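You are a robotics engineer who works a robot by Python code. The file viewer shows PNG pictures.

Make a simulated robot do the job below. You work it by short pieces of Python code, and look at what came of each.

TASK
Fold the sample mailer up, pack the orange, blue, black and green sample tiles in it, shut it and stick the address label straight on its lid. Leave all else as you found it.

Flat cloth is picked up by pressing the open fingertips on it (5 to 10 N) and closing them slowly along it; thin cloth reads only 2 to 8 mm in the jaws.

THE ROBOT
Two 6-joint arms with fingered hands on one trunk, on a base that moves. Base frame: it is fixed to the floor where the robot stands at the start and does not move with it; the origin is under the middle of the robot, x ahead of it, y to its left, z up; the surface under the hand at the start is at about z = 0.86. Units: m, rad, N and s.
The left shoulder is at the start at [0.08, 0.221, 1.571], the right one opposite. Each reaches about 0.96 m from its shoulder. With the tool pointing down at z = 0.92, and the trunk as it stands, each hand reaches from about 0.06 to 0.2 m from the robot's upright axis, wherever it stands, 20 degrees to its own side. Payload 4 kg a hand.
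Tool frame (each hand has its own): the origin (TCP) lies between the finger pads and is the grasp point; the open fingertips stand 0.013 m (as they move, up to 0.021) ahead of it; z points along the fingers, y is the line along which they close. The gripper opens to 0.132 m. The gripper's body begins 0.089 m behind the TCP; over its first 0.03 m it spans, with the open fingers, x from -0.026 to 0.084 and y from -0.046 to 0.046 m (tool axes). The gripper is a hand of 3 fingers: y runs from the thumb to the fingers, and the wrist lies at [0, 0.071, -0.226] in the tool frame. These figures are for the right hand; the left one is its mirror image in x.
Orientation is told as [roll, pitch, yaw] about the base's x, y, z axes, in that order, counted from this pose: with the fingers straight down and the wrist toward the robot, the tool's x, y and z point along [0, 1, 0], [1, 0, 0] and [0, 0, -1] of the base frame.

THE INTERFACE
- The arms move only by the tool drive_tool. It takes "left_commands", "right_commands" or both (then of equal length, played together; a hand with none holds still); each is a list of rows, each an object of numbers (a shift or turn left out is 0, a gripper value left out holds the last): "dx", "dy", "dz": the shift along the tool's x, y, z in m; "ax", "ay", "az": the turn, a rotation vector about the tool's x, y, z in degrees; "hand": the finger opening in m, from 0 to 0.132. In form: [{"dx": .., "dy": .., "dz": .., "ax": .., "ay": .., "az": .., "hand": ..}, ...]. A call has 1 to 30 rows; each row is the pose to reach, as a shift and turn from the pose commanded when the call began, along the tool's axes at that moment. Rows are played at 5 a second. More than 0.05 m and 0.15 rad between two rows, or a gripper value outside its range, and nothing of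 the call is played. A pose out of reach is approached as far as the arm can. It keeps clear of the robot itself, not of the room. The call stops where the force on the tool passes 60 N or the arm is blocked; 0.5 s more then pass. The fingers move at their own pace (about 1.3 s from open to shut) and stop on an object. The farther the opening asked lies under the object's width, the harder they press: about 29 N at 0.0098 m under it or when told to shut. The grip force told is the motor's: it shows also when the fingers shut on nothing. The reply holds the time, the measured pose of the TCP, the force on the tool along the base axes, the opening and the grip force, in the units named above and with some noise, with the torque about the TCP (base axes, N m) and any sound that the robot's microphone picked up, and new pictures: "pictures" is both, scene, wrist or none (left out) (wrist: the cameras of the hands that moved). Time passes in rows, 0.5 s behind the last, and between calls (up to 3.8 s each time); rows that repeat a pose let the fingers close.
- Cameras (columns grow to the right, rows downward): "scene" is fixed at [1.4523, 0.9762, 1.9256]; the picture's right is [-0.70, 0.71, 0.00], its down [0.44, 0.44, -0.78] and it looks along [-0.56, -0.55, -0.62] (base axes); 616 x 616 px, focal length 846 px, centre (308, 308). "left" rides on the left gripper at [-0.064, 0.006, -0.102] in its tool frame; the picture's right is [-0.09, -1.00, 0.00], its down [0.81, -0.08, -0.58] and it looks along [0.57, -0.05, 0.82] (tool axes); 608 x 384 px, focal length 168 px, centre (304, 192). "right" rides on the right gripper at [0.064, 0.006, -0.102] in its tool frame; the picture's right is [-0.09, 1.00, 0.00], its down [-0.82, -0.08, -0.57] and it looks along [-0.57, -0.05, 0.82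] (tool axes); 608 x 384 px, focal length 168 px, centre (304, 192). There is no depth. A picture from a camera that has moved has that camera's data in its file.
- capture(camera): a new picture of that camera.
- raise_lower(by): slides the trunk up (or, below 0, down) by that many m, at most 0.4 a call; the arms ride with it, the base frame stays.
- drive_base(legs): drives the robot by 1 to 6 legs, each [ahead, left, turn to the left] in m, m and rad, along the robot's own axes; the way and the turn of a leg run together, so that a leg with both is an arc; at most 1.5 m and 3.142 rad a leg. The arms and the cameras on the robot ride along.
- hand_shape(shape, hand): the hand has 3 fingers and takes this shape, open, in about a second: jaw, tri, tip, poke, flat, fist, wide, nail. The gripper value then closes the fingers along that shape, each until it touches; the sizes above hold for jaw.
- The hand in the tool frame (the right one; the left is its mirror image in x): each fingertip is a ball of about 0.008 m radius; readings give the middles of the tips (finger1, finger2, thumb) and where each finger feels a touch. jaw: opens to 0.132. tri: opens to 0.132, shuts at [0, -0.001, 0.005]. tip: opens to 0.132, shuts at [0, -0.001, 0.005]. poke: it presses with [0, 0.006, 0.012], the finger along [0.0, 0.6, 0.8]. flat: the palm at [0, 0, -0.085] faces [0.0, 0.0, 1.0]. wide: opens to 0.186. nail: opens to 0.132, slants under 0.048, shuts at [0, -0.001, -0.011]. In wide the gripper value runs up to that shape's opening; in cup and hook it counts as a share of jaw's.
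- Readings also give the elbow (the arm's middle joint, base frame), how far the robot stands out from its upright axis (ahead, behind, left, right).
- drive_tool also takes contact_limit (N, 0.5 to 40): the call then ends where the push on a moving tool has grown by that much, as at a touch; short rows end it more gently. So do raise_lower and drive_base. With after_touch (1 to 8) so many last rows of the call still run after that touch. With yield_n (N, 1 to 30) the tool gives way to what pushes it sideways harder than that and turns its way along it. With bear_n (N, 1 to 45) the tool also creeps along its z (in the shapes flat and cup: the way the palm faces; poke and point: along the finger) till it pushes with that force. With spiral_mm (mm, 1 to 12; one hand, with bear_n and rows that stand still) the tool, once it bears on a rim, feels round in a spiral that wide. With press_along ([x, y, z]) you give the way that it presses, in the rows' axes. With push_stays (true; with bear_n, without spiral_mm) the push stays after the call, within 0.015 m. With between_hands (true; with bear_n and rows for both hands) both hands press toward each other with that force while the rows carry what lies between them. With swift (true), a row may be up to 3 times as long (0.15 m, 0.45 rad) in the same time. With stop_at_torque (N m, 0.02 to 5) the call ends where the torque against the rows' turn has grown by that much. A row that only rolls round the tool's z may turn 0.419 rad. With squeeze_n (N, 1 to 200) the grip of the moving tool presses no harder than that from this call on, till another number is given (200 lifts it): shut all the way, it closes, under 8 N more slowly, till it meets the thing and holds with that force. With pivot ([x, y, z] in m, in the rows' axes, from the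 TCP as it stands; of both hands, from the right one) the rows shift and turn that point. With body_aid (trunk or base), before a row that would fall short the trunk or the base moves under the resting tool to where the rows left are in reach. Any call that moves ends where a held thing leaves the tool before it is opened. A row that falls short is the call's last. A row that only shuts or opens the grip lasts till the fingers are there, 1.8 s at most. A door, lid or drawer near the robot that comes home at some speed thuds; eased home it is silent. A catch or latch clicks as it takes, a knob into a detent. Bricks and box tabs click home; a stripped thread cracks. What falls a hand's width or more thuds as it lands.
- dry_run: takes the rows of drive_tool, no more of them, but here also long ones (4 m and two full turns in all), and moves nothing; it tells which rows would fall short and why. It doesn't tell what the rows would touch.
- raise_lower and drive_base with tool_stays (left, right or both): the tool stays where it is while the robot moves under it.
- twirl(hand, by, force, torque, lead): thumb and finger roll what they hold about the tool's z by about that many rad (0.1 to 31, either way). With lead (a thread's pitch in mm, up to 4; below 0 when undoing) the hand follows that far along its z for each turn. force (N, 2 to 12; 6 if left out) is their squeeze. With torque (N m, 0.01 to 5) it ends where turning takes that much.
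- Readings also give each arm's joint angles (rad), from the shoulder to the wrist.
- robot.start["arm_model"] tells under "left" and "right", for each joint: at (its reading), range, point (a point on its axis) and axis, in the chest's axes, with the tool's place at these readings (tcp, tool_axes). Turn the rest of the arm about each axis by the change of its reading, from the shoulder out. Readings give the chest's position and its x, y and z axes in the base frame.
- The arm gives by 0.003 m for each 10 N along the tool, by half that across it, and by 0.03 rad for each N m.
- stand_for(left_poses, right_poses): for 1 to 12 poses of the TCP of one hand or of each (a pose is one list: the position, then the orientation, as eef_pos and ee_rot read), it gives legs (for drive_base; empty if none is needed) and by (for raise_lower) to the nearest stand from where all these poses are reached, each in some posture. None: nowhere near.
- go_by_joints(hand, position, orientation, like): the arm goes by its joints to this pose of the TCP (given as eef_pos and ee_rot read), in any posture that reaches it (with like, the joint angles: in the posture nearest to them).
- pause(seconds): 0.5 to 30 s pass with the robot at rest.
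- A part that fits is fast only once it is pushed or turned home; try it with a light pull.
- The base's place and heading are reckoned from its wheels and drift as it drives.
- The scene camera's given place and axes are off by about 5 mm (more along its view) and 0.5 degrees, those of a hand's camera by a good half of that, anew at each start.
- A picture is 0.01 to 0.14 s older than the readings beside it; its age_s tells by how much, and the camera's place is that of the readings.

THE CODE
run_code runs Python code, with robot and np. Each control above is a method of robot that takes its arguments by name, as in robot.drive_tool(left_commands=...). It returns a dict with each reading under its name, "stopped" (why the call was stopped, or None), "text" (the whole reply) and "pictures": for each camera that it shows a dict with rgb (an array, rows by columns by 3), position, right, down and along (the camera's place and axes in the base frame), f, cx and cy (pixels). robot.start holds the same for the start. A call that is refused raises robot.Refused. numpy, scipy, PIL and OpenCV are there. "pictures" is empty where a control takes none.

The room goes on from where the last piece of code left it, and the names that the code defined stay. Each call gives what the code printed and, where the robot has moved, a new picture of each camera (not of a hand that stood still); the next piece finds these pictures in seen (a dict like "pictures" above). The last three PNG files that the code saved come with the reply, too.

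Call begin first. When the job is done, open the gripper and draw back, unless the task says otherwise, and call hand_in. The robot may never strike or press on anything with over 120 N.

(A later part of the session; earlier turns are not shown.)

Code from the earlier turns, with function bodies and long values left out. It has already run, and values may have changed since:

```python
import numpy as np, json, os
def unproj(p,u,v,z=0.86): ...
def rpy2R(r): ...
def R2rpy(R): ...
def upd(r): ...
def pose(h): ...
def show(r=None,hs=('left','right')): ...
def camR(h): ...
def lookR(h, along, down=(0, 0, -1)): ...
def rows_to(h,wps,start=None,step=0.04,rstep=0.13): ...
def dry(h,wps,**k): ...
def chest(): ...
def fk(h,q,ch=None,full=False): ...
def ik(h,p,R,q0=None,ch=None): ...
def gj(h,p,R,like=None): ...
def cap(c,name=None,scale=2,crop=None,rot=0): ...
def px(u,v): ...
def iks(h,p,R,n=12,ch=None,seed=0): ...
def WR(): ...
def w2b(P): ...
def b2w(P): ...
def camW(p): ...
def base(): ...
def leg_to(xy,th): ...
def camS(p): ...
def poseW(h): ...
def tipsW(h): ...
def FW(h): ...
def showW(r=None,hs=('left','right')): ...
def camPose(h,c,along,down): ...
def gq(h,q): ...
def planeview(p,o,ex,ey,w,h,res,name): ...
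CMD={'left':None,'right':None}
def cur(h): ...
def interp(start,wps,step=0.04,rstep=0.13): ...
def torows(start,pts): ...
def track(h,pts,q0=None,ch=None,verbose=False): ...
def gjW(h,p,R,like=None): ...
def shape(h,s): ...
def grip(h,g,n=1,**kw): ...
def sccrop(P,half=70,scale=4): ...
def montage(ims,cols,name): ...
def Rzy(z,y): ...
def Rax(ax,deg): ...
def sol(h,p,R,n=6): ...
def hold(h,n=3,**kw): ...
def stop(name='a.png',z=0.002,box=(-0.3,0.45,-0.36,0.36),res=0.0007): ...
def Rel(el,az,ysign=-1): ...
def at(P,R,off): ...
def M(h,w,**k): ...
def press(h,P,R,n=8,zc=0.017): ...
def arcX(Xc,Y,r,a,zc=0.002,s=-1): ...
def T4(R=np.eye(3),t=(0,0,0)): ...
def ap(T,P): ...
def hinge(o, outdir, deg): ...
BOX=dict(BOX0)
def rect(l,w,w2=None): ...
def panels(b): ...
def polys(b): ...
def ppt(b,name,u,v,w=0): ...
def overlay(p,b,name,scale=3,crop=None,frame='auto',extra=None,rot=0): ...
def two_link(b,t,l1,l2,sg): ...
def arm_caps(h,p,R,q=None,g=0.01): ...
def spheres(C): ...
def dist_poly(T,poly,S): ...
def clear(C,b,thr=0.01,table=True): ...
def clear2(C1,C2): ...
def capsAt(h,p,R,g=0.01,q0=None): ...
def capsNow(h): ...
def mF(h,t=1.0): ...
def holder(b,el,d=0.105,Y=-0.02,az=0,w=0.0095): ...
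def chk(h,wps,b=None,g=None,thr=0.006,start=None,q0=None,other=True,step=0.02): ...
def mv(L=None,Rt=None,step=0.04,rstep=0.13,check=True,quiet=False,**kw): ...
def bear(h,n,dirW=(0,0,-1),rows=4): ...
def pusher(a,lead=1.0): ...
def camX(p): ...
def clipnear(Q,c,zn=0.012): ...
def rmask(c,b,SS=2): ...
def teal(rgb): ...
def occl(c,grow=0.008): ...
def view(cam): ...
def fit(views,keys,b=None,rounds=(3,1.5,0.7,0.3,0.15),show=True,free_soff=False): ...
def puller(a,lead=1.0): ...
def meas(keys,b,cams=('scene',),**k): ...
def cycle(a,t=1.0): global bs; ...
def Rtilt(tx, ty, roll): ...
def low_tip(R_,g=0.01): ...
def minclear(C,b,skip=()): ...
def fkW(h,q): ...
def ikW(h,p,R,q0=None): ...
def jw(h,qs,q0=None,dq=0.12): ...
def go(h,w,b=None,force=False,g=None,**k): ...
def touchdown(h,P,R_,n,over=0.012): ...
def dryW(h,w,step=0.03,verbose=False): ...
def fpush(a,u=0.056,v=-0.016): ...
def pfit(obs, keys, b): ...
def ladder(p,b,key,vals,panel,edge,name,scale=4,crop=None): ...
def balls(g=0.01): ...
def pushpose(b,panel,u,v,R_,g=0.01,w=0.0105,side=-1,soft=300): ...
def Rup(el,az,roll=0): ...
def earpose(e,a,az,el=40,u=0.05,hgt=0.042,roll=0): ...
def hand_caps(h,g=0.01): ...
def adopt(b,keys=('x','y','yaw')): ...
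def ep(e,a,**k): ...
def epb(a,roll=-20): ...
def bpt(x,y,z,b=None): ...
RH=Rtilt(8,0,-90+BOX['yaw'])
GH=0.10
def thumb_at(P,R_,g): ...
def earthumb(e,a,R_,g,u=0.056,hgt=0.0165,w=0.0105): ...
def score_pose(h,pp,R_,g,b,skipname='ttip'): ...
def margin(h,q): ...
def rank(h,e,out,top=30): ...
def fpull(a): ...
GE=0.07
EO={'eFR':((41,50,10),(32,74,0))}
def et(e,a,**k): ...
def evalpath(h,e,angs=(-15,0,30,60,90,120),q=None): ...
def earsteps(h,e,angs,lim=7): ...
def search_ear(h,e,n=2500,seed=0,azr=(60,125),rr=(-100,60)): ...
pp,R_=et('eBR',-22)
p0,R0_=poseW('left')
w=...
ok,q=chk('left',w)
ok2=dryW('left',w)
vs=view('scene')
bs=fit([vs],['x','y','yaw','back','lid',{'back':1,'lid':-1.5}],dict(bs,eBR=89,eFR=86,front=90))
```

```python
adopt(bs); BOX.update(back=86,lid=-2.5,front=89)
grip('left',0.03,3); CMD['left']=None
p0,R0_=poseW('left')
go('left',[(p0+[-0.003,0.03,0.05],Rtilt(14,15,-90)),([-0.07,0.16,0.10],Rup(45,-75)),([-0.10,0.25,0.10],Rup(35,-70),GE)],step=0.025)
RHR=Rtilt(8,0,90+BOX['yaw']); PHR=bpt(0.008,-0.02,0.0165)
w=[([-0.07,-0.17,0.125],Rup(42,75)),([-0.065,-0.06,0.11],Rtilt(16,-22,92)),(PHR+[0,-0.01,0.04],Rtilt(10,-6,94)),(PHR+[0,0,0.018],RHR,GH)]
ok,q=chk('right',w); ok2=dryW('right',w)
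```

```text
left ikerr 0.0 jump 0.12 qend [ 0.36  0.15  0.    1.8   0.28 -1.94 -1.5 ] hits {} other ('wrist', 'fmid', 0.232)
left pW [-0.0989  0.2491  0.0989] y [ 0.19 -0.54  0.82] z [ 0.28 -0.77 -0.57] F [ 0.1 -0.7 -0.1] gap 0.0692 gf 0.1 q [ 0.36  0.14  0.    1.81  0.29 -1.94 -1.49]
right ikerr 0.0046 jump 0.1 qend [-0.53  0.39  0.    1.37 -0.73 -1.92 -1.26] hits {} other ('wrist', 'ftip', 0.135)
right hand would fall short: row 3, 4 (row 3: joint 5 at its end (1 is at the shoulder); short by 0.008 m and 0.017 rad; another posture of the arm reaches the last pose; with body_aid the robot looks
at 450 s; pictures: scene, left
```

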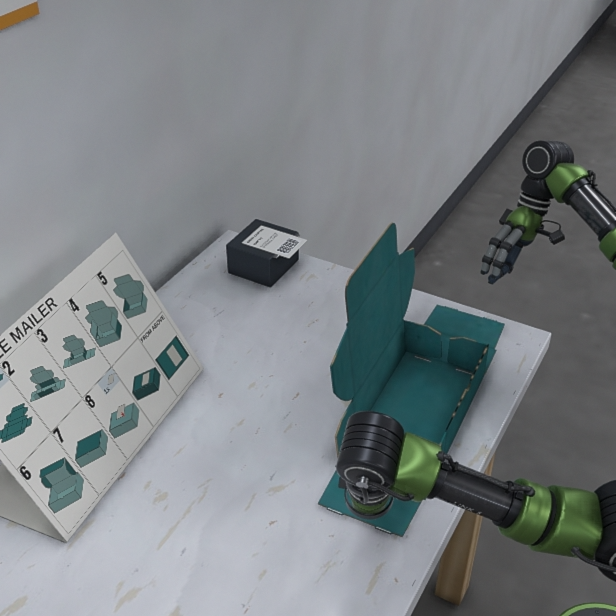

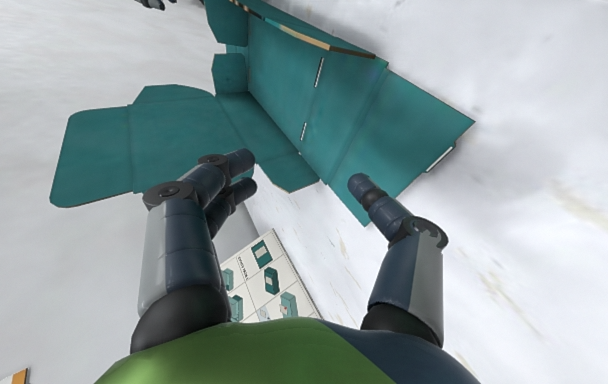

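```python
w=[([-0.07,-0.17,0.12],Rup(38,72,-14)),([-0.065,-0.06,0.11],Rtilt(16,-24,102)),(PHR+[0,-0.01,0.04],Rtilt(10,-6,96)),(PHR+[0,0,0.018],RHR,GH)]
go('right',w,step=0.03); grip('right',GH,3)
touchdown('right',PHR,RHR,22)
EO['eFL']=((41,-54,-10),(32,-78,0)); EO['eBL']=((37,-113,33),(30,-84,6))
evalpath('left','eFL'); evalpath('left','eBL',q=[0.12,0.56,0,1.04,0.33,-1.43,-2.5])
overlay(cap('right'),BOX,'a.png',2.5)
```

```text
right ikerr 0.0 jump 0.12 qend [-0.53  0.39  0.    1.37 -0.73 -1.92 -1.26] hits {} other ('wrist', 'ftip', 0.135)
right pW [-0.0629 -0.0105  0.0343] y [-0.09  1.   -0.01] z [ 0.14 -0.   -0.99] F [ 0.2  0.8 -0.3] gap 0.0989 gf 0.1 q [-0.54  0.37  0.    1.41 -0.74 -1.93 -1.27]
stop: stopped in row 4 (right hand): the force on the tool changed by as muc [(array([-0.0625, -0.0105,  0.0197]), array([ 0. , -1.9,  0.7]))]
right pW [-0.0619 -0.0102  0.0165] y [-0.09  1.    0.02] z [ 0.13  0.03 -0.99] F [-1.6 -3.  19.7] gap 0.0986 gf 0.0 q [-0.52  0.36  0.    1.37 -0.7  -1.88 -1.24]
-15 [ 0.06 -0.15  0.    2.03  0.21 -1.87 -0.75] 0.0 (0.005, 'eFL', 'ftip') (0.153, 'eFL', 'wrist') ('ftip', 'fprox', 0.095)
0 [ 0.08 -0.11  0.    1.99  0.21 -1.87 -0.77] 0.0 (0.01, 'eFL', 'tmid') (0.152, 'eFL', 'wrist') ('ftip', 'fmid', 0.094)
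30 [ 0.09 -0.03  0.    1.9   0.23 -1.84 -0.92] 0.0 (0.014, 'oL', 'tmid') (0.147, 'eFL', 'wrist') ('ftip', 'fmid', 0.085)
60 [ 0.07  0.04  0.    1.81  0.25 -1.8  -1.04] 0.0 (0.014, 'oL', 'tmid') (0.133, 'dustL', 'wrist') ('ftip', 'fprox', 0.067)
90 [ 0.03  0.08  0.    1.75  0.27 -1.76 -1.13] 0.0 (0.013, 'oL', 'tmid') (0.11, 'dustL', 'wrist') ('ftip', 'fprox', 0.043)
120 [-0.01  0.09  0.    1.72  0.31 -1.71 -1.22] 0.0 (0.012, 'base', 'tmid') (0.099, 'dustL', 'wrist') ('ftip', 'fprox', 0.019)
-15 [ 0.15  0.5   0.    1.11  0.44 -1.44 -2.48] 0.0 (0.014, 'dustL', 'fprox') (0.074, 'dustL', 'wrist') ('ftip', 'fmid', 0.099)
0 [ 0.16  0.46  0.    1.19  0.44 -1.47 -2.48] 0.0 (0.008, 'eBL', 'tmid') (0.08, 'dustL', 'wrist') ('ftip', 'fmid', 0.1)
30 [ 0.16  0.35  0.    1.36  0.39 -1.54 -2.23] 0.0 (0.014, 'eBL', 'tmid') (0.084, 'dustL', 'wrist') ('ftip', 'fmid', 0.091)
60 [ 0.12  0.27  0.    1.49  0.35 -1.6  -1.97] 0.0 (0.015, 'oL', 'tmid') (0.083, 'dustL', 'wrist') ('ftip', 'fprox', 0.072)
90 [ 0.07  0.22  0.    1.56  0.33 -1.63 -1.7 ] 0.0 (0.015, 'oL', 'tmid') (0.075, 'dustL', 'wrist') ('ftip', 'fprox', 0.047)
120 [ 0.01  0.21  0.    1.56  0.34 -1.64 -1.44] 0.0 (0.014, 'base', 'tmid') (0.06, 'dustL', 'wrist') ('ftip', 'fprox', 0.021)
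at 458 s; pictures: scene, right, a.png
```

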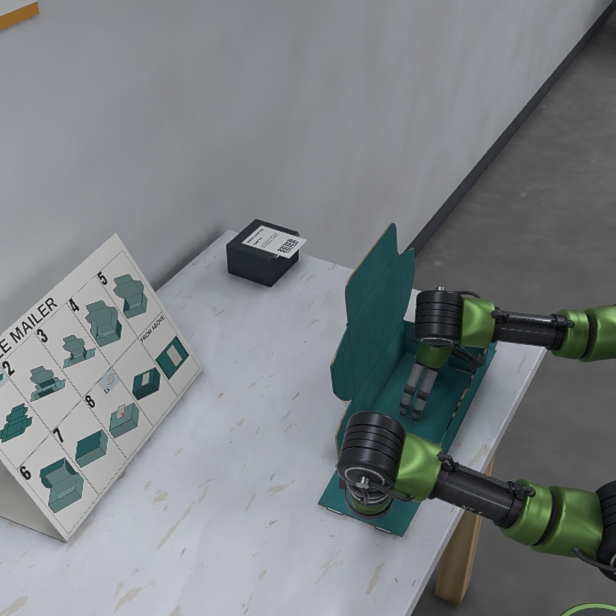

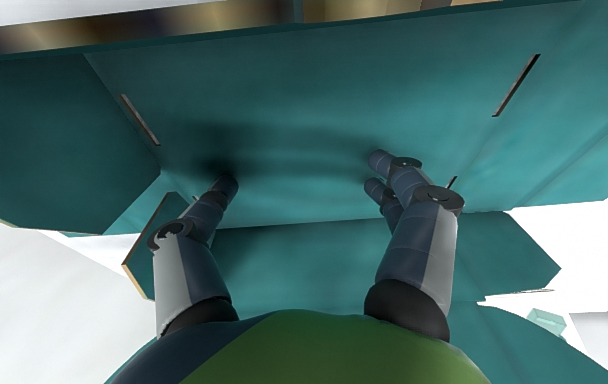

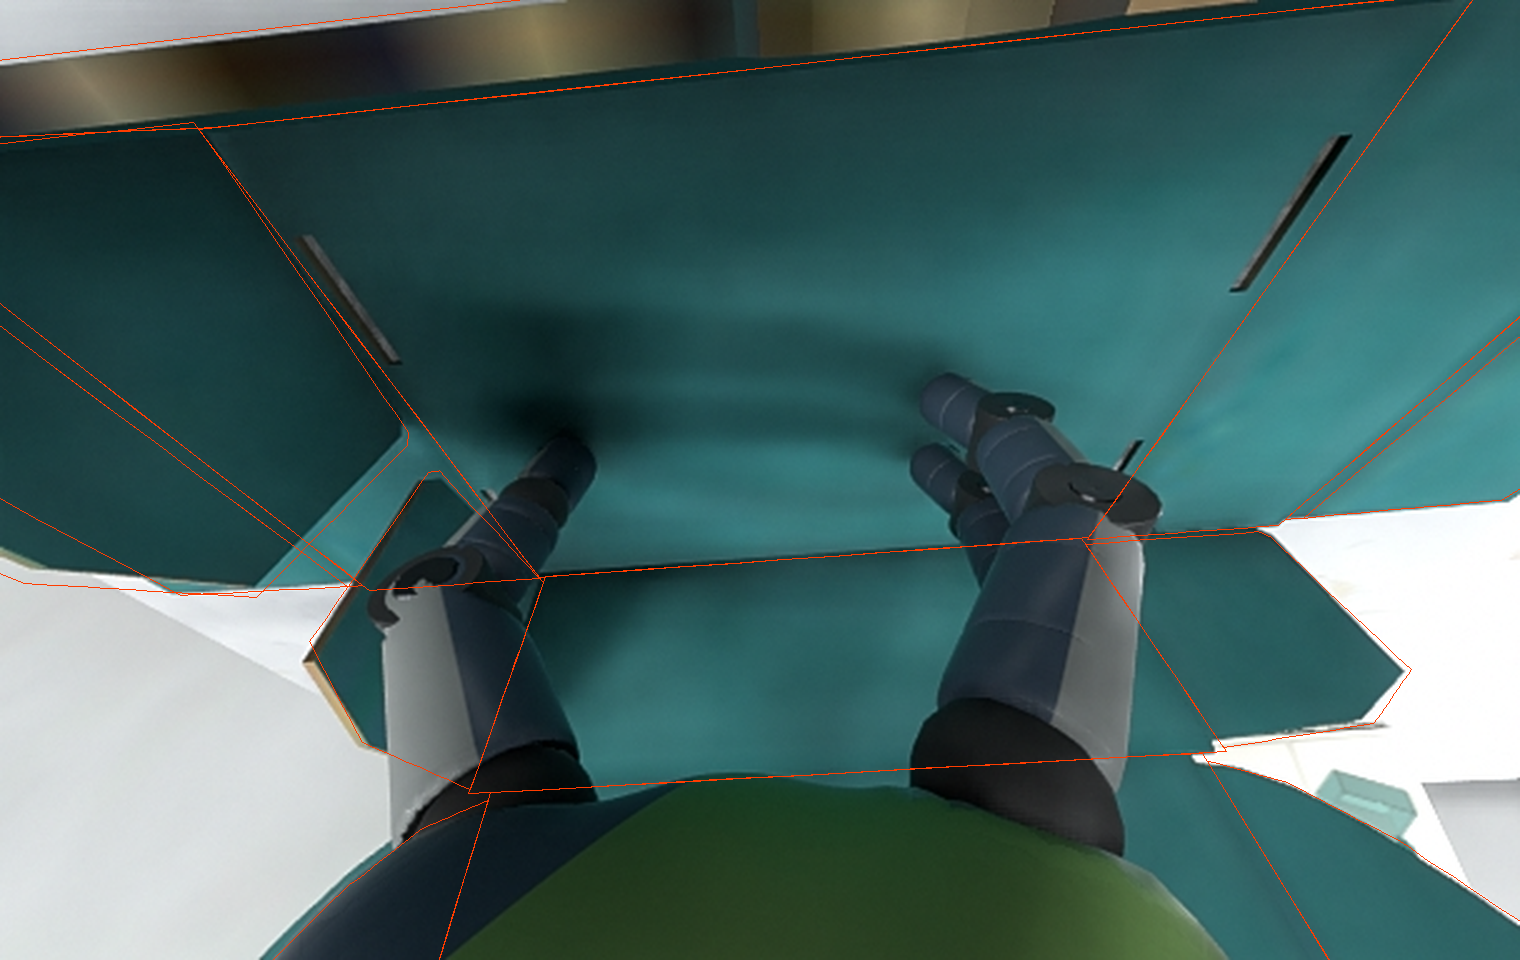

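```python
EO['eFL']=((37,-56,-6),(32,-78,0))
pp,R_=et('eFL',-16)
w=[([-0.16,0.25,0.08],Rup(35,-60)),(pp+[-0.015,0.035,0.015],R_),(pp,R_)]
go('left',w,step=0.025)
if earsteps('left','eFL',(5,15,24,32,40,50,65,80,95,108,118)):
    mv(L=[et('eFL',a) for a in (100,80,62)],step=0.008,quiet=True)
ladder(cap('right'),BOX,'eFL',(80,85,90,95),'eFL',[(0.0725,0.006),(0.0725,0.058)],'a.png',5,(408,20,608,260))
overlay(cap('left'),dict(BOX,eFL=88),'b.png',2.5)
```

```text
left ikerr 0.0 jump 0.11 qend [ 0.09 -0.19  0.    2.04  0.24 -1.78 -0.87] hits {'front': ('ftip', 0.001, '11/11'), 'eFL': ('ftip', 0.001, '11/11')} other ('ftip', 'cam', 0.098)
{'right_still pressing with': 22, 'right_touch': [[0.0152, 0.0615, 0.0139], None, [0.0051, -0.0662, 0.0128]]}
left pW [-0.1632  0.1513  0.0541] y [ 0.45 -0.4   0.8 ] z [ 0.5  -0.62 -0.6 ] F [0.5 0.3 0.4] gap 0.0692 gf 0.0 q [ 0.09 -0.2   0.    2.06  0.24 -1.78 -0.87]
5 [-0.82  0.33  0.07] [None, None, [0.006, -0.041, 0.0088]]
15 [-1.34 -0.17 -0.14] [None, None, [0.0044, -0.0398, 0.0104]]
24 [-0.82  0.31  0.1 ] [None, None, [0.0042, -0.0397, 0.0101]]
32 [-0.97 -0.11 -0.32] [None, None, [0.0031, -0.0387, 0.0096]]
40 [-0.86  0.88 -0.3 ] [None, None, [0.002, -0.0402, 0.0105]]
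50 [-0.97  0.23 -0.31] [None, None, [0.0, -0.0385, 0.0107]]
65 [-0.69  0.62  0.17] [None, None, [-0.0006, -0.0406, 0.0107]]
80 [-0.32  0.53  0.38] [None, None, [-0.0024, -0.0393, 0.0104]]
95 [-0.17  0.67 -0.23] [None, None, [-0.0033, -0.0395, 0.0109]]
108 [-0.16  0.83  0.43] [None, None, [-0.0036, -0.0401, 0.0098]]
118 [ 0.03  0.96 -0.1 ] [None, None, [-0.0049, -0.041, 0.0086]]
at 483 s; pictures: scene, left, a.png, b.png
```

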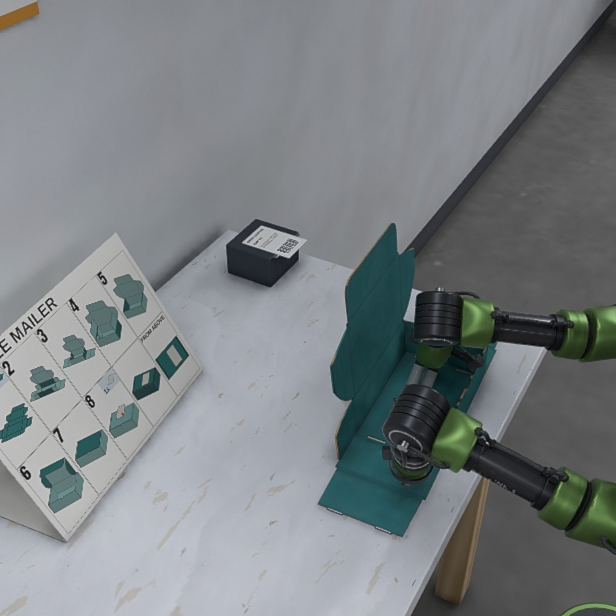

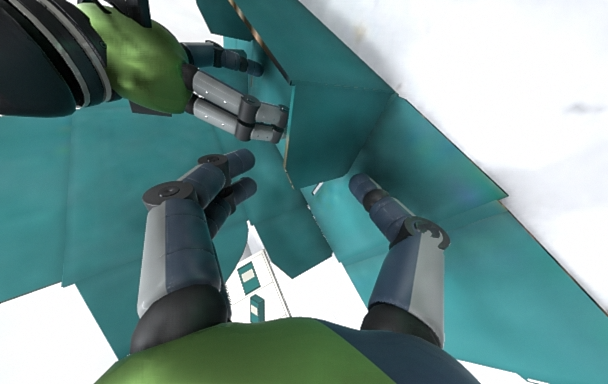

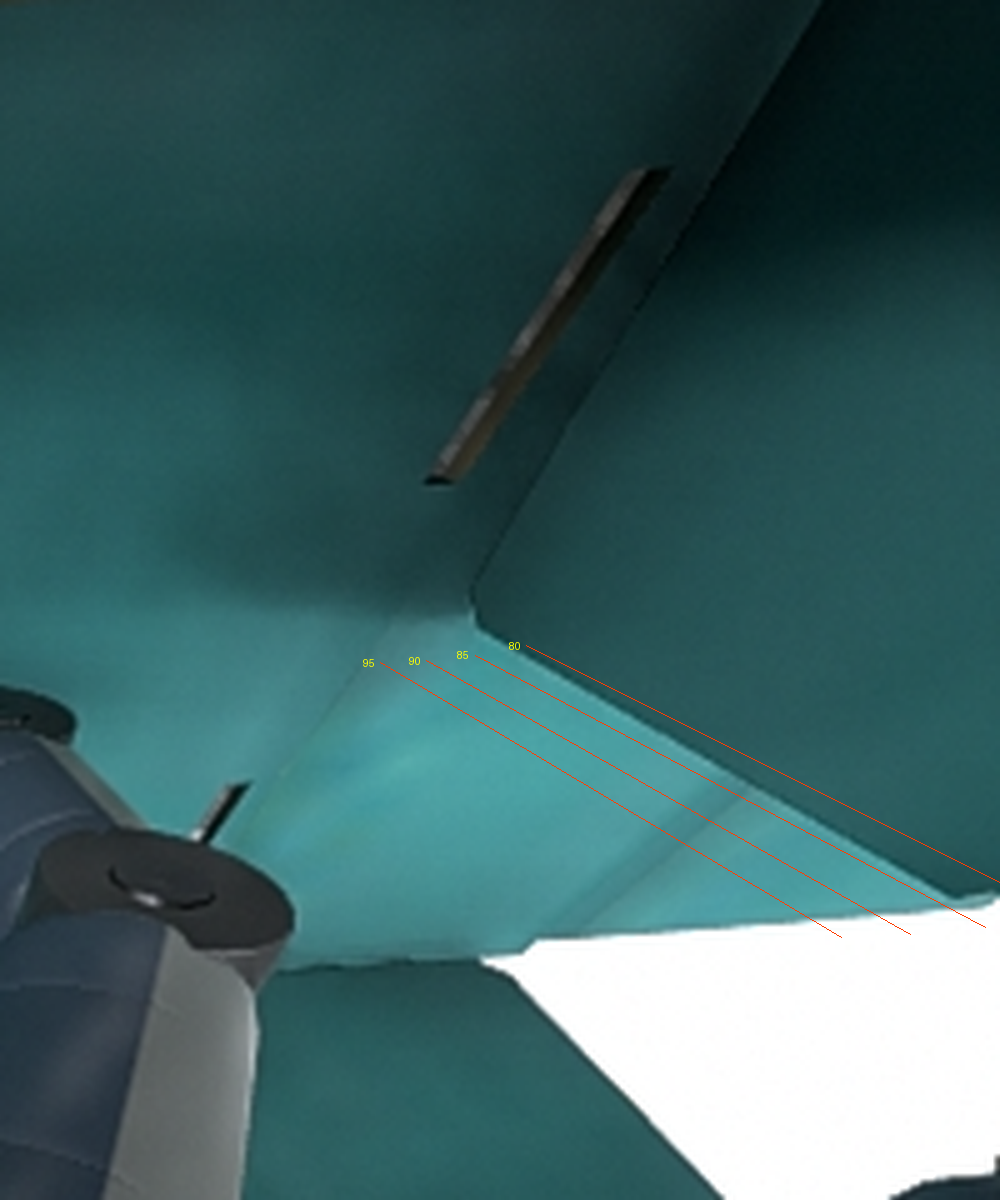

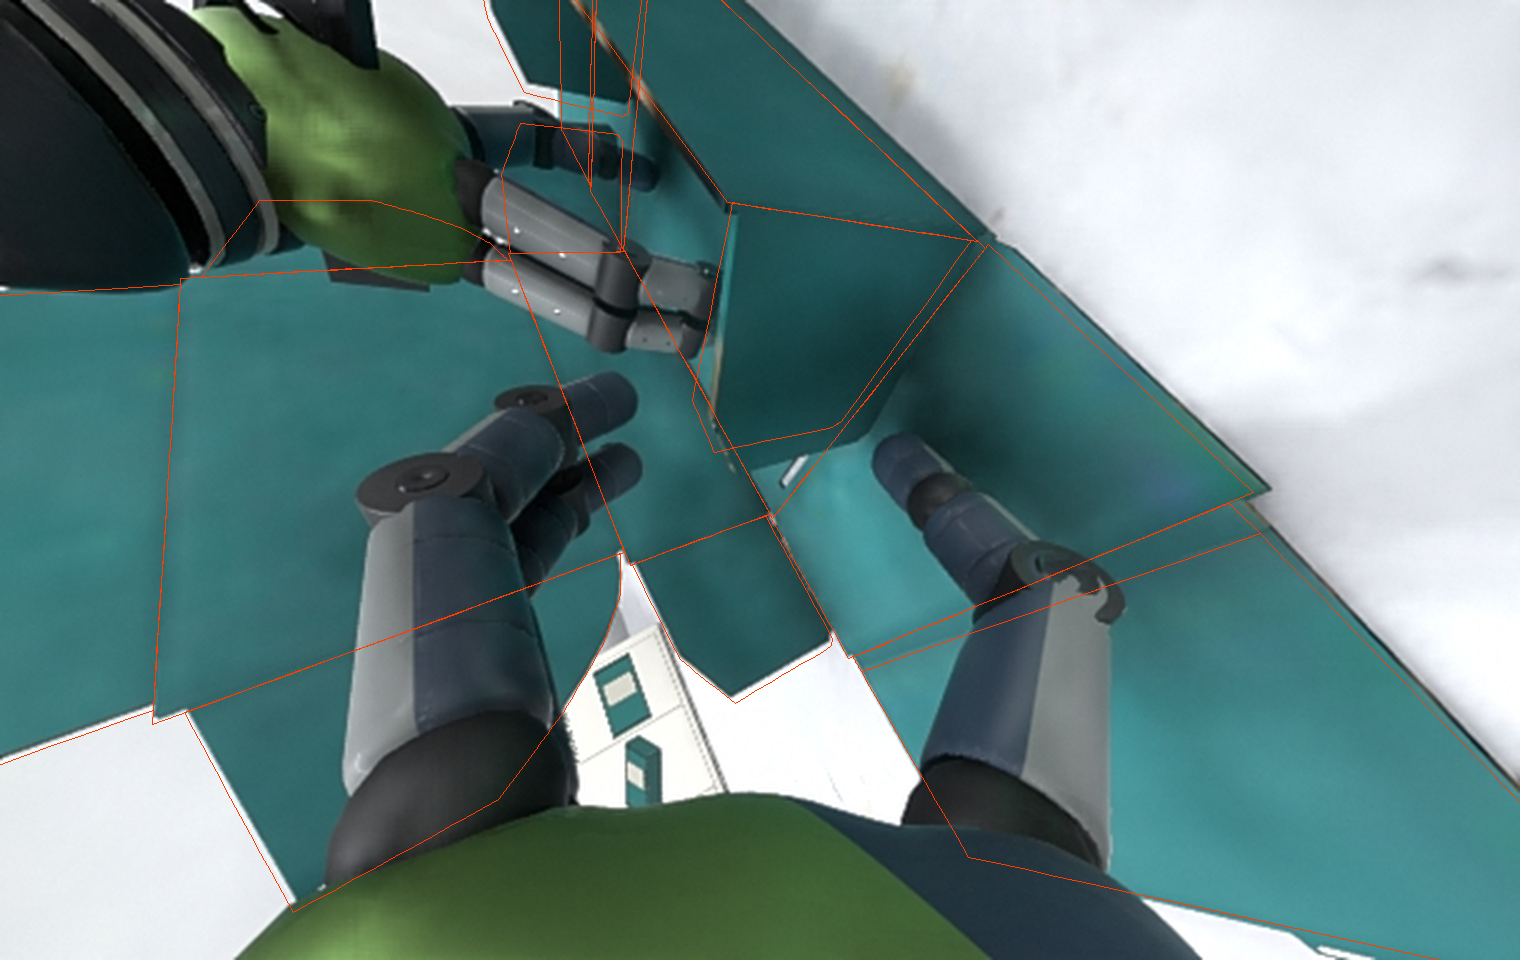

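```python
mv(L=[et('eFL',a) for a in (80,95,108,118,123)],step=0.006,quiet=True); print(mF('left',0.6))
mv(L=[et('eFL',a) for a in (100,80,62)],step=0.008,quiet=True)
ladder(cap('right'),BOX,'eFL',(80,85,90,95),'eFL',[(0.0725,0.006),(0.0725,0.058)],'a.png',4,(408,20,608,260))
BOX['eFL']=88
pp,R_=et('eBL',-20); p0,_=poseW('left')
w=[(p0+[-0.005,0.07,0.02],None),([-0.06,0.27,0.075],Rup(35,-90,10)),(pp+[0.0,0.11,0.02],R_),(pp+[0.003,0.04,0.005],R_),(pp,R_)]
go('left',w,step=0.025)
if earsteps('left','eBL',(-5,10,20,30,40,50,65,80,95,108,120)):
    mv(L=[et('eBL',a) for a in (100,80,62)],step=0.008,quiet=True)
ladder(cap('right'),BOX,'eBL',(80,85,90,95),'eBL',[(0.0725,-0.006),(0.0725,-0.058)],'b.png',5,(408,100,608,320))
```

```text
(array([ 0.21,  0.89, -0.24]), [None, None, [-0.0051, -0.0397, 0.0091]])
left ikerr 0.0 jump 0.11 qend [ 0.14  0.52  0.    1.08  0.44 -1.42 -2.48] hits {} other ('ftip', 'fprox', 0.085)
{'right_still pressing with': 22, 'right_touch': [[0.0159, 0.0608, 0.0124], None, [0.0054, -0.065, 0.0127]]}
left pW [0.0011 0.1713 0.0483] y [-0.68 -0.3   0.66] z [-0.25 -0.76 -0.6 ] F [0.  0.9 1. ] gap 0.0692 gf 0.0 q [ 0.14  0.5   0.    1.12  0.44 -1.43 -2.48]
-5 [-0.03 -0.12 -0.01] None
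10 [ 0.34 -0.28 -0.1 ] None
20 [ 0.79  0.77 -0.03] [None, None, [-0.0042, -0.0379, 0.0066]]
30 [0.84 0.91 0.1 ] [None, None, [-0.0041, -0.0384, 0.0084]]
40 [1.   0.8  0.04] [None, None, [-0.0026, -0.0382, 0.0081]]
50 [ 0.88  0.6  -0.62] [None, None, [-0.0026, -0.0384, 0.009]]
65 [ 0.35  0.81 -0.33] [None, None, [-0.0013, -0.0381, 0.0109]]
80 [ 0.26  0.77 -0.17] [None, None, [0.0002, -0.0395, 0.0103]]
95 [-0.04  1.25 -0.76] [None, None, [0.0024, -0.0394, 0.0111]]
108 [ 0.06  1.11 -0.14] [None, None, [0.0048, -0.0451, 0.0135]]
120 [-0.16  1.02  0.47] [None, None, [0.0047, -0.0491, 0.014]]
at 514 s; pictures: scene, left, a.png, b.png
```

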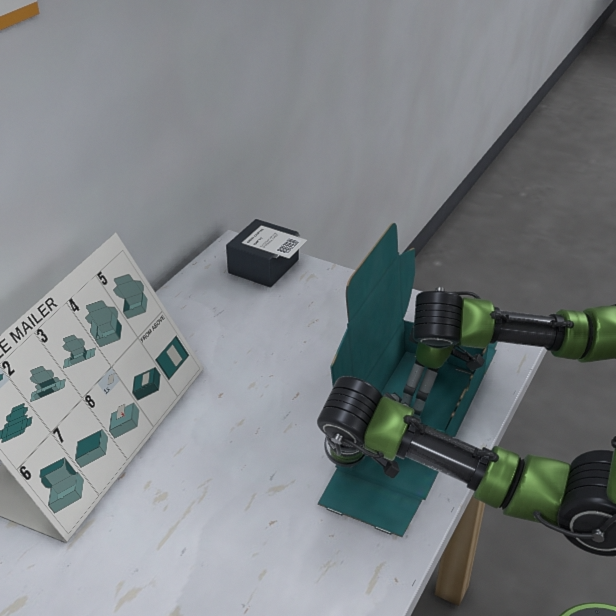

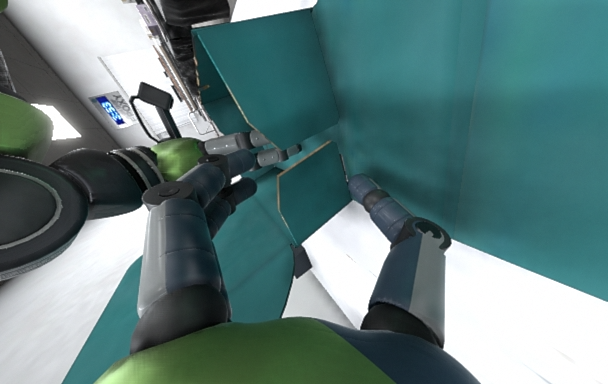

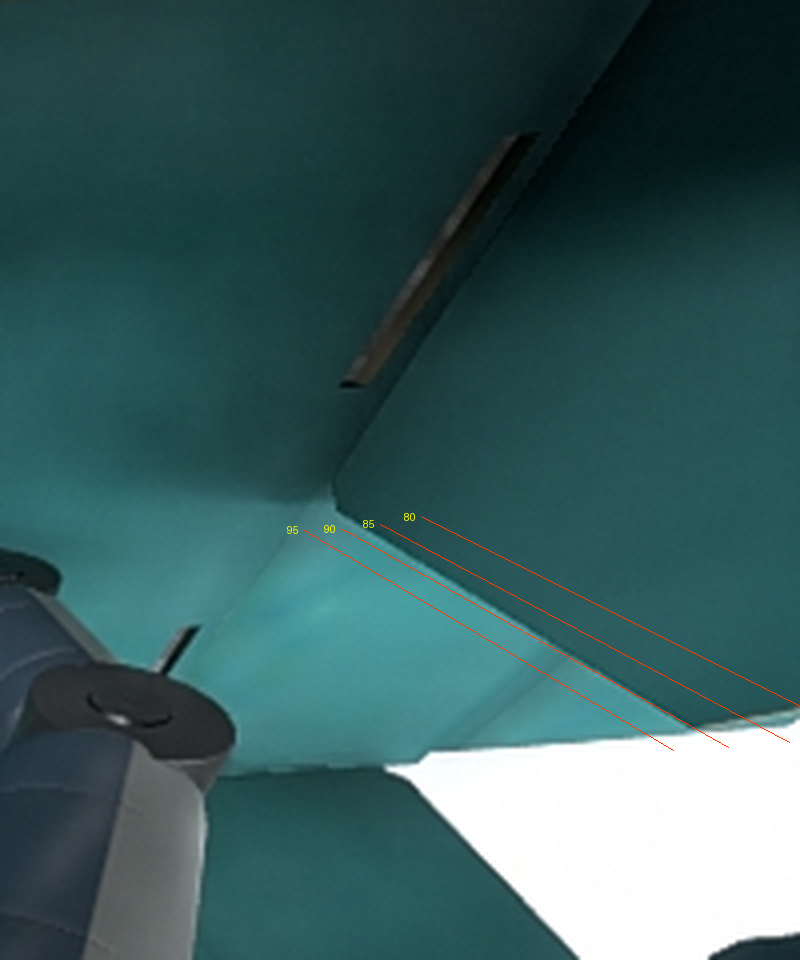

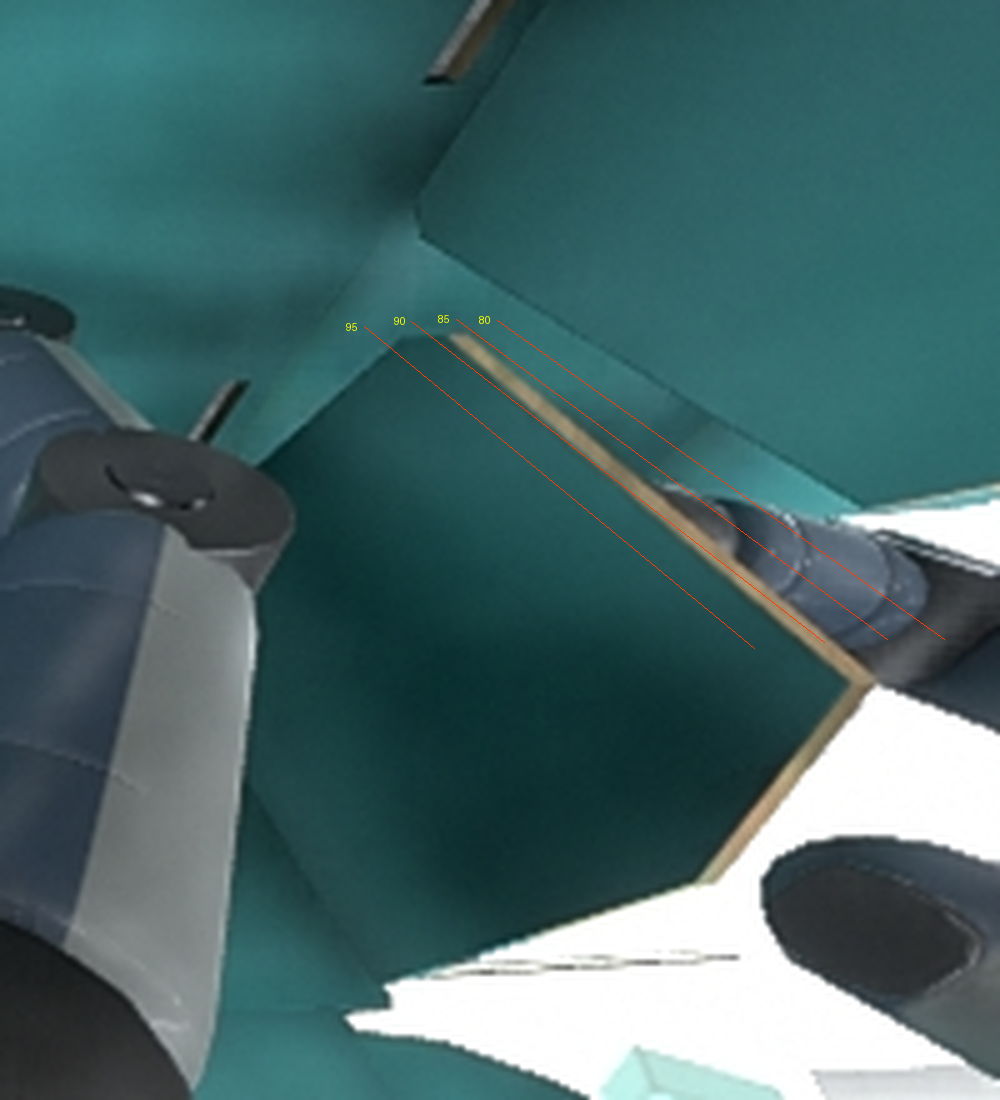

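```python
BOX.update(eBL=88,back=84,lid=-2)
p0,_=poseW('left')
go('left',[(p0+[0.0,0.07,0.03],None),([-0.07,0.30,0.11],Rup(30,-75),0.01)],step=0.03)
p0,_=poseW('right'); CMD['right']=None
mv(Rt=[(p0+[0,0,0.015],RHR)],step=0.005,quiet=True); grip('right',0.03,4)
go('right',[([-0.065,-0.04,0.06],Rtilt(12,-10,98)),([-0.065,-0.07,0.115],Rtilt(16,-24,102)),([-0.07,-0.17,0.125],Rup(38,72,-14)),([-0.07,-0.30,0.11],Rup(30,70,-10),0.01)],step=0.03)
vs=view('scene'); bs=fit([vs],['x','y','yaw','back','lid',{'back':1,'lid':-1.5}],dict(bs,eBL=88,eFL=88)); adopt(bs)
overlay(vs['p'],bs,'a.png',3.5,(300,200,600,560))
RLp=Rtilt(0,5,90); RRp=Rtilt(0,-5,-90)
PLp=bpt(0.105,0.245,0.06); PRp=bpt(0.105,-0.245,0.06)
WJ={}
for h,P,R_ in (('left',PLp,RLp),('right',PRp,RRp)):
    sg=1 if h=='left' else -1
    q1=ikW(h,[-0.06,0.31*sg,0.12],Rtilt(20,10*sg,90*sg),[0.3,0.3,0,1.5,0.8,-1.7,1.4])
    WJ[h]=jw(h,[q1])+[(P+[0,0.03*sg,0.02],R_),(P,R_)]; chk(h,WJ[h]); dryW(h,WJ[h]); print(np.round([x[0] for x in WJ[h]][::4],2).tolist())
```

```text
left ikerr 0.0 jump 0.07 qend [ 0.46  0.32  0.    1.55  0.36 -1.93 -1.67] hits {} other ('ftip', 'fprox', 0.089)
{'right_still pressing with': 22, 'right_touch': [[0.0158, 0.0608, 0.0127], None, [0.004, -0.0647, 0.0126]]}
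left pW [-0.0692  0.3015  0.1085] y [ 0.12 -0.48  0.87] z [ 0.23 -0.84 -0.49] F [ 0.3 -0.2  0.3] gap 0.0112 gf 0.0 q [ 0.46  0.31  0.    1.57  0.37 -1.92 -1.66]
stop: stopped in row 3 (right hand): the held thing left the tool; the comma [(array([-0.0618, -0.009 ,  0.02  ]), array([-0.5, -0.3,  1. ]))]
right ikerr 0.0 jump 0.11 qend [ 0.55  0.25  0.    1.65  0.38 -1.83 -1.76] hits {} other ('wrist', 'fmid', 0.221)
right pW [-0.0698 -0.3     0.1069] y [0.   0.52 0.85] z [ 0.3   0.82 -0.5 ] F [-0.1  0.2 -0.1] gap 0.0102 gf 0.1 q [ 0.56  0.24  0.    1.66  0.39 -1.83 -1.76]
cost 769 -> 446 {'x': -0.0678, 'y': 0.0044, 'yaw': 4.3, 'back': 83.8, 'lid': -0.2}
left ikerr 0.0 jump 0.16 qend [ 0.19  0.56  0.    1.15  0.8  -1.82  1.53] hits {} other ('upper', 'upper', 0.322)
every row is in reach
[[-0.06, 0.3, 0.12], [-0.02, 0.3, 0.13], [0.0, 0.31, 0.14], [0.01, 0.32, 0.14], [0.0, 0.33, 0.13], [-0.02, 0.33, 0.12], [-0.05, 0.32, 0.12]]
right ikerr 0.0 jump 0.15 qend [ 0.19  0.65  0.    1.01  0.79 -1.76  1.51] hits {} other ('upper', 'upper', 0.322)
every row is in reach
[[-0.06, -0.3, 0.12], [-0.03, -0.3, 0.14], [-0.0, -0.31, 0.15], [0.01, -0.32, 0.15], [0.01, -0.33, 0.14], [-0.01, -0.33, 0.13], [-0.04, -0.32, 0.12], [0.05, -0.23, 0.06]]
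at 524 s; pictures: scene, right, left, a.png
```

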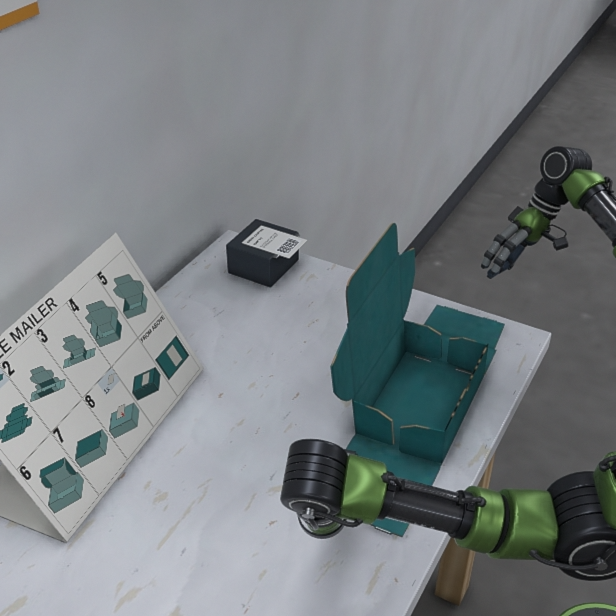

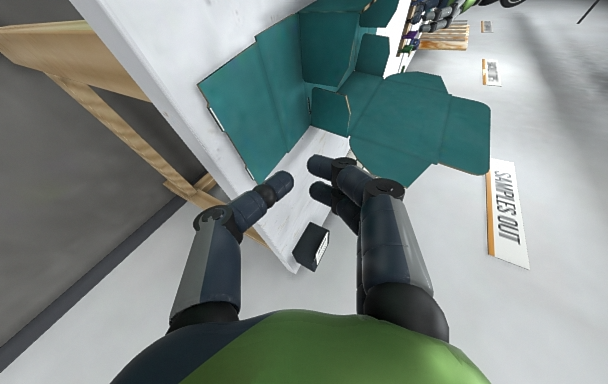

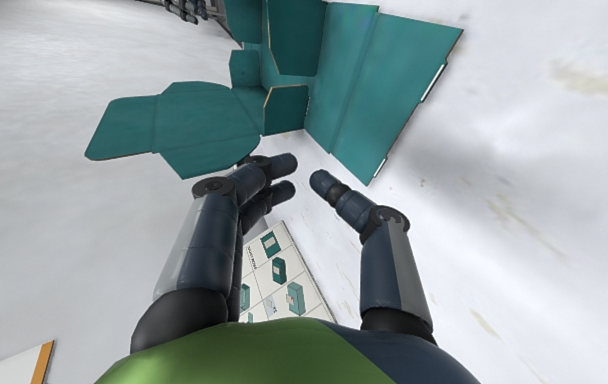

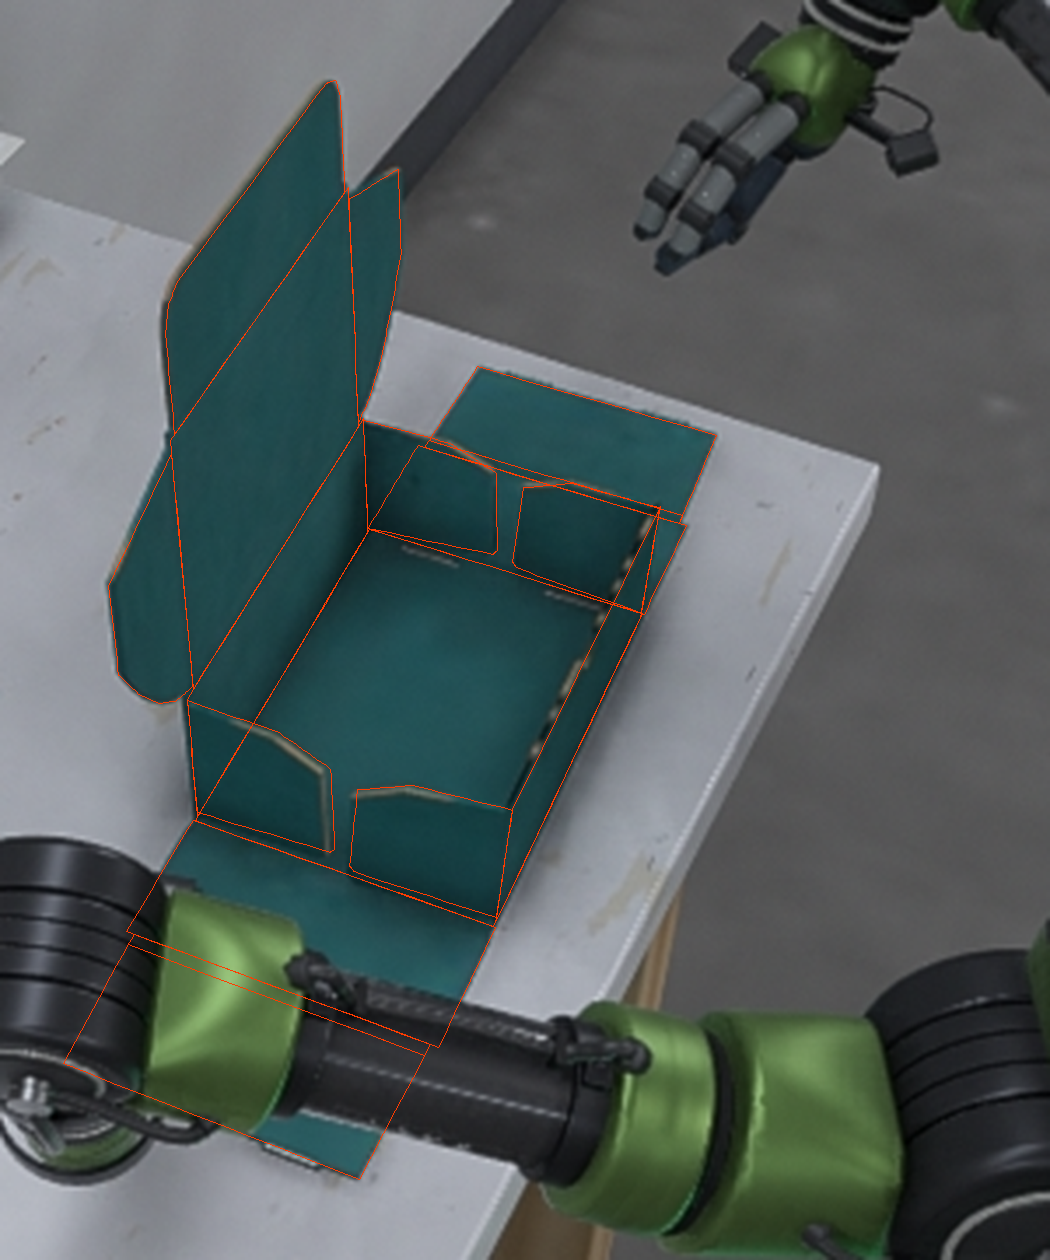

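```python
mv(L=WJ['left'],Rt=WJ['right'],step=0.04)
ZT={}
for h,P,R_ in (('left',PLp,RLp),('right',PRp,RRp)):
    M(h,[([P[0],P[1],0.024],R_)],quiet=True)
    r=M(h,[([P[0],P[1],0.002],R_)],step=0.003,contact_limit=2,quiet=True); ZT[h]=poseW(h)[0][2]-0.0005
print(ZT)
xl=PLp[0]-0.005
mv(Rt=[([xl+0.004,-0.238,ZT['right']],RRp)],L=[([xl,0.252,ZT['left']],RLp)],step=0.008)
mv(L=[([-0.070,0.252,ZT['left']],RLp)],Rt=[([-0.064,-0.238,ZT['right']],RRp)],step=0.008)
vs=view('scene'); bs=fit([vs],['x','y','yaw','back','lid',{'back':1,'lid':-1.5}],dict(bs,x=-0.155,yaw=1)); adopt(bs)
overlay(vs['p'],bs,'a.png',3.5,(300,200,616,600))
```

```text
left pW [0.0202 0.2615 0.0595] y [ 0.   1.  -0.1] z [ 0.01 -0.1  -1.  ] F [-0.3 -1.   0.5] gap 0.0086 gf 0.1 q [ 0.2   0.55  0.    1.18  0.81 -1.83  1.53]
right pW [ 0.053  -0.2279  0.0586] y [-0.   -1.   -0.09] z [-0.    0.09 -1.  ] F [-0.5 -0.5 -0.5] gap 0.0102 gf 0.1 q [ 0.2   0.64  0.    1.04  0.79 -1.77  1.51]
stop: stopped in row 6 (left hand): the force on the tool changed by as much [(array([0.0222, 0.2612, 0.0158]), array([ 0.4, -0.5,  1.4]))]
stop: stopped in row 5 (right hand): the force on the tool changed by as muc [(array([ 0.0553, -0.2271,  0.0148]), array([1.2, 0.2, 0.4]))]
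{'left': np.float64(0.015300000000000036), 'right': np.float64(0.014300000000000035)}
{'left_touch': [None, [0.0147, 0.0112, 0.0145], None], 'right_touch': [[0.0098, 0.0122, 0.015], [-0.0154, 0.0131, 0.0129], None]}
left pW [0.0131 0.2515 0.0164] y [ 0.    1.   -0.09] z [ 0.   -0.09 -1.  ] F [-1.1  0.6  0.7] gap 0.0093 gf 0.1 q [ 0.18  0.52  0.    1.1   0.78 -1.74  1.46]
right pW [ 0.0165 -0.2379  0.0148] y [-0.   -1.   -0.09] z [ 0.    0.09 -1.  ] F [0.5 0.3 2. ] gap 0.0101 gf 0.1 q [ 0.23  0.52  0.    1.11  0.78 -1.76  1.45]
{'left_touch': [[-0.0093, 0.0113, 0.0135], [0.0158, 0.0132, 0.012], None]}
left pW [-0.0707  0.2518  0.0144] y [ 0.    1.   -0.09] z [ 0.   -0.09 -1.  ] F [0.7 0.2 0.7] gap 0.0093 gf 0.1 q [ 0.22  0.28  0.    1.47  0.8  -1.86  1.53]
right pW [-0.0656 -0.2386  0.0155] y [-0.   -1.   -0.09] z [ 0.    0.09 -1.  ] F [ 0.9 -0.6  0.7] gap 0.0099 gf 0.1 q [ 0.27  0.28  0.    1.47  0.8  -1.87  1.52]
cost 1282 -> 400 {'x': -0.1522, 'y': 0.0076, 'yaw': 0.2, 'back': 86.0, 'lid': -3.8}
at 541 s; pictures: scene, right, left, a.png
```

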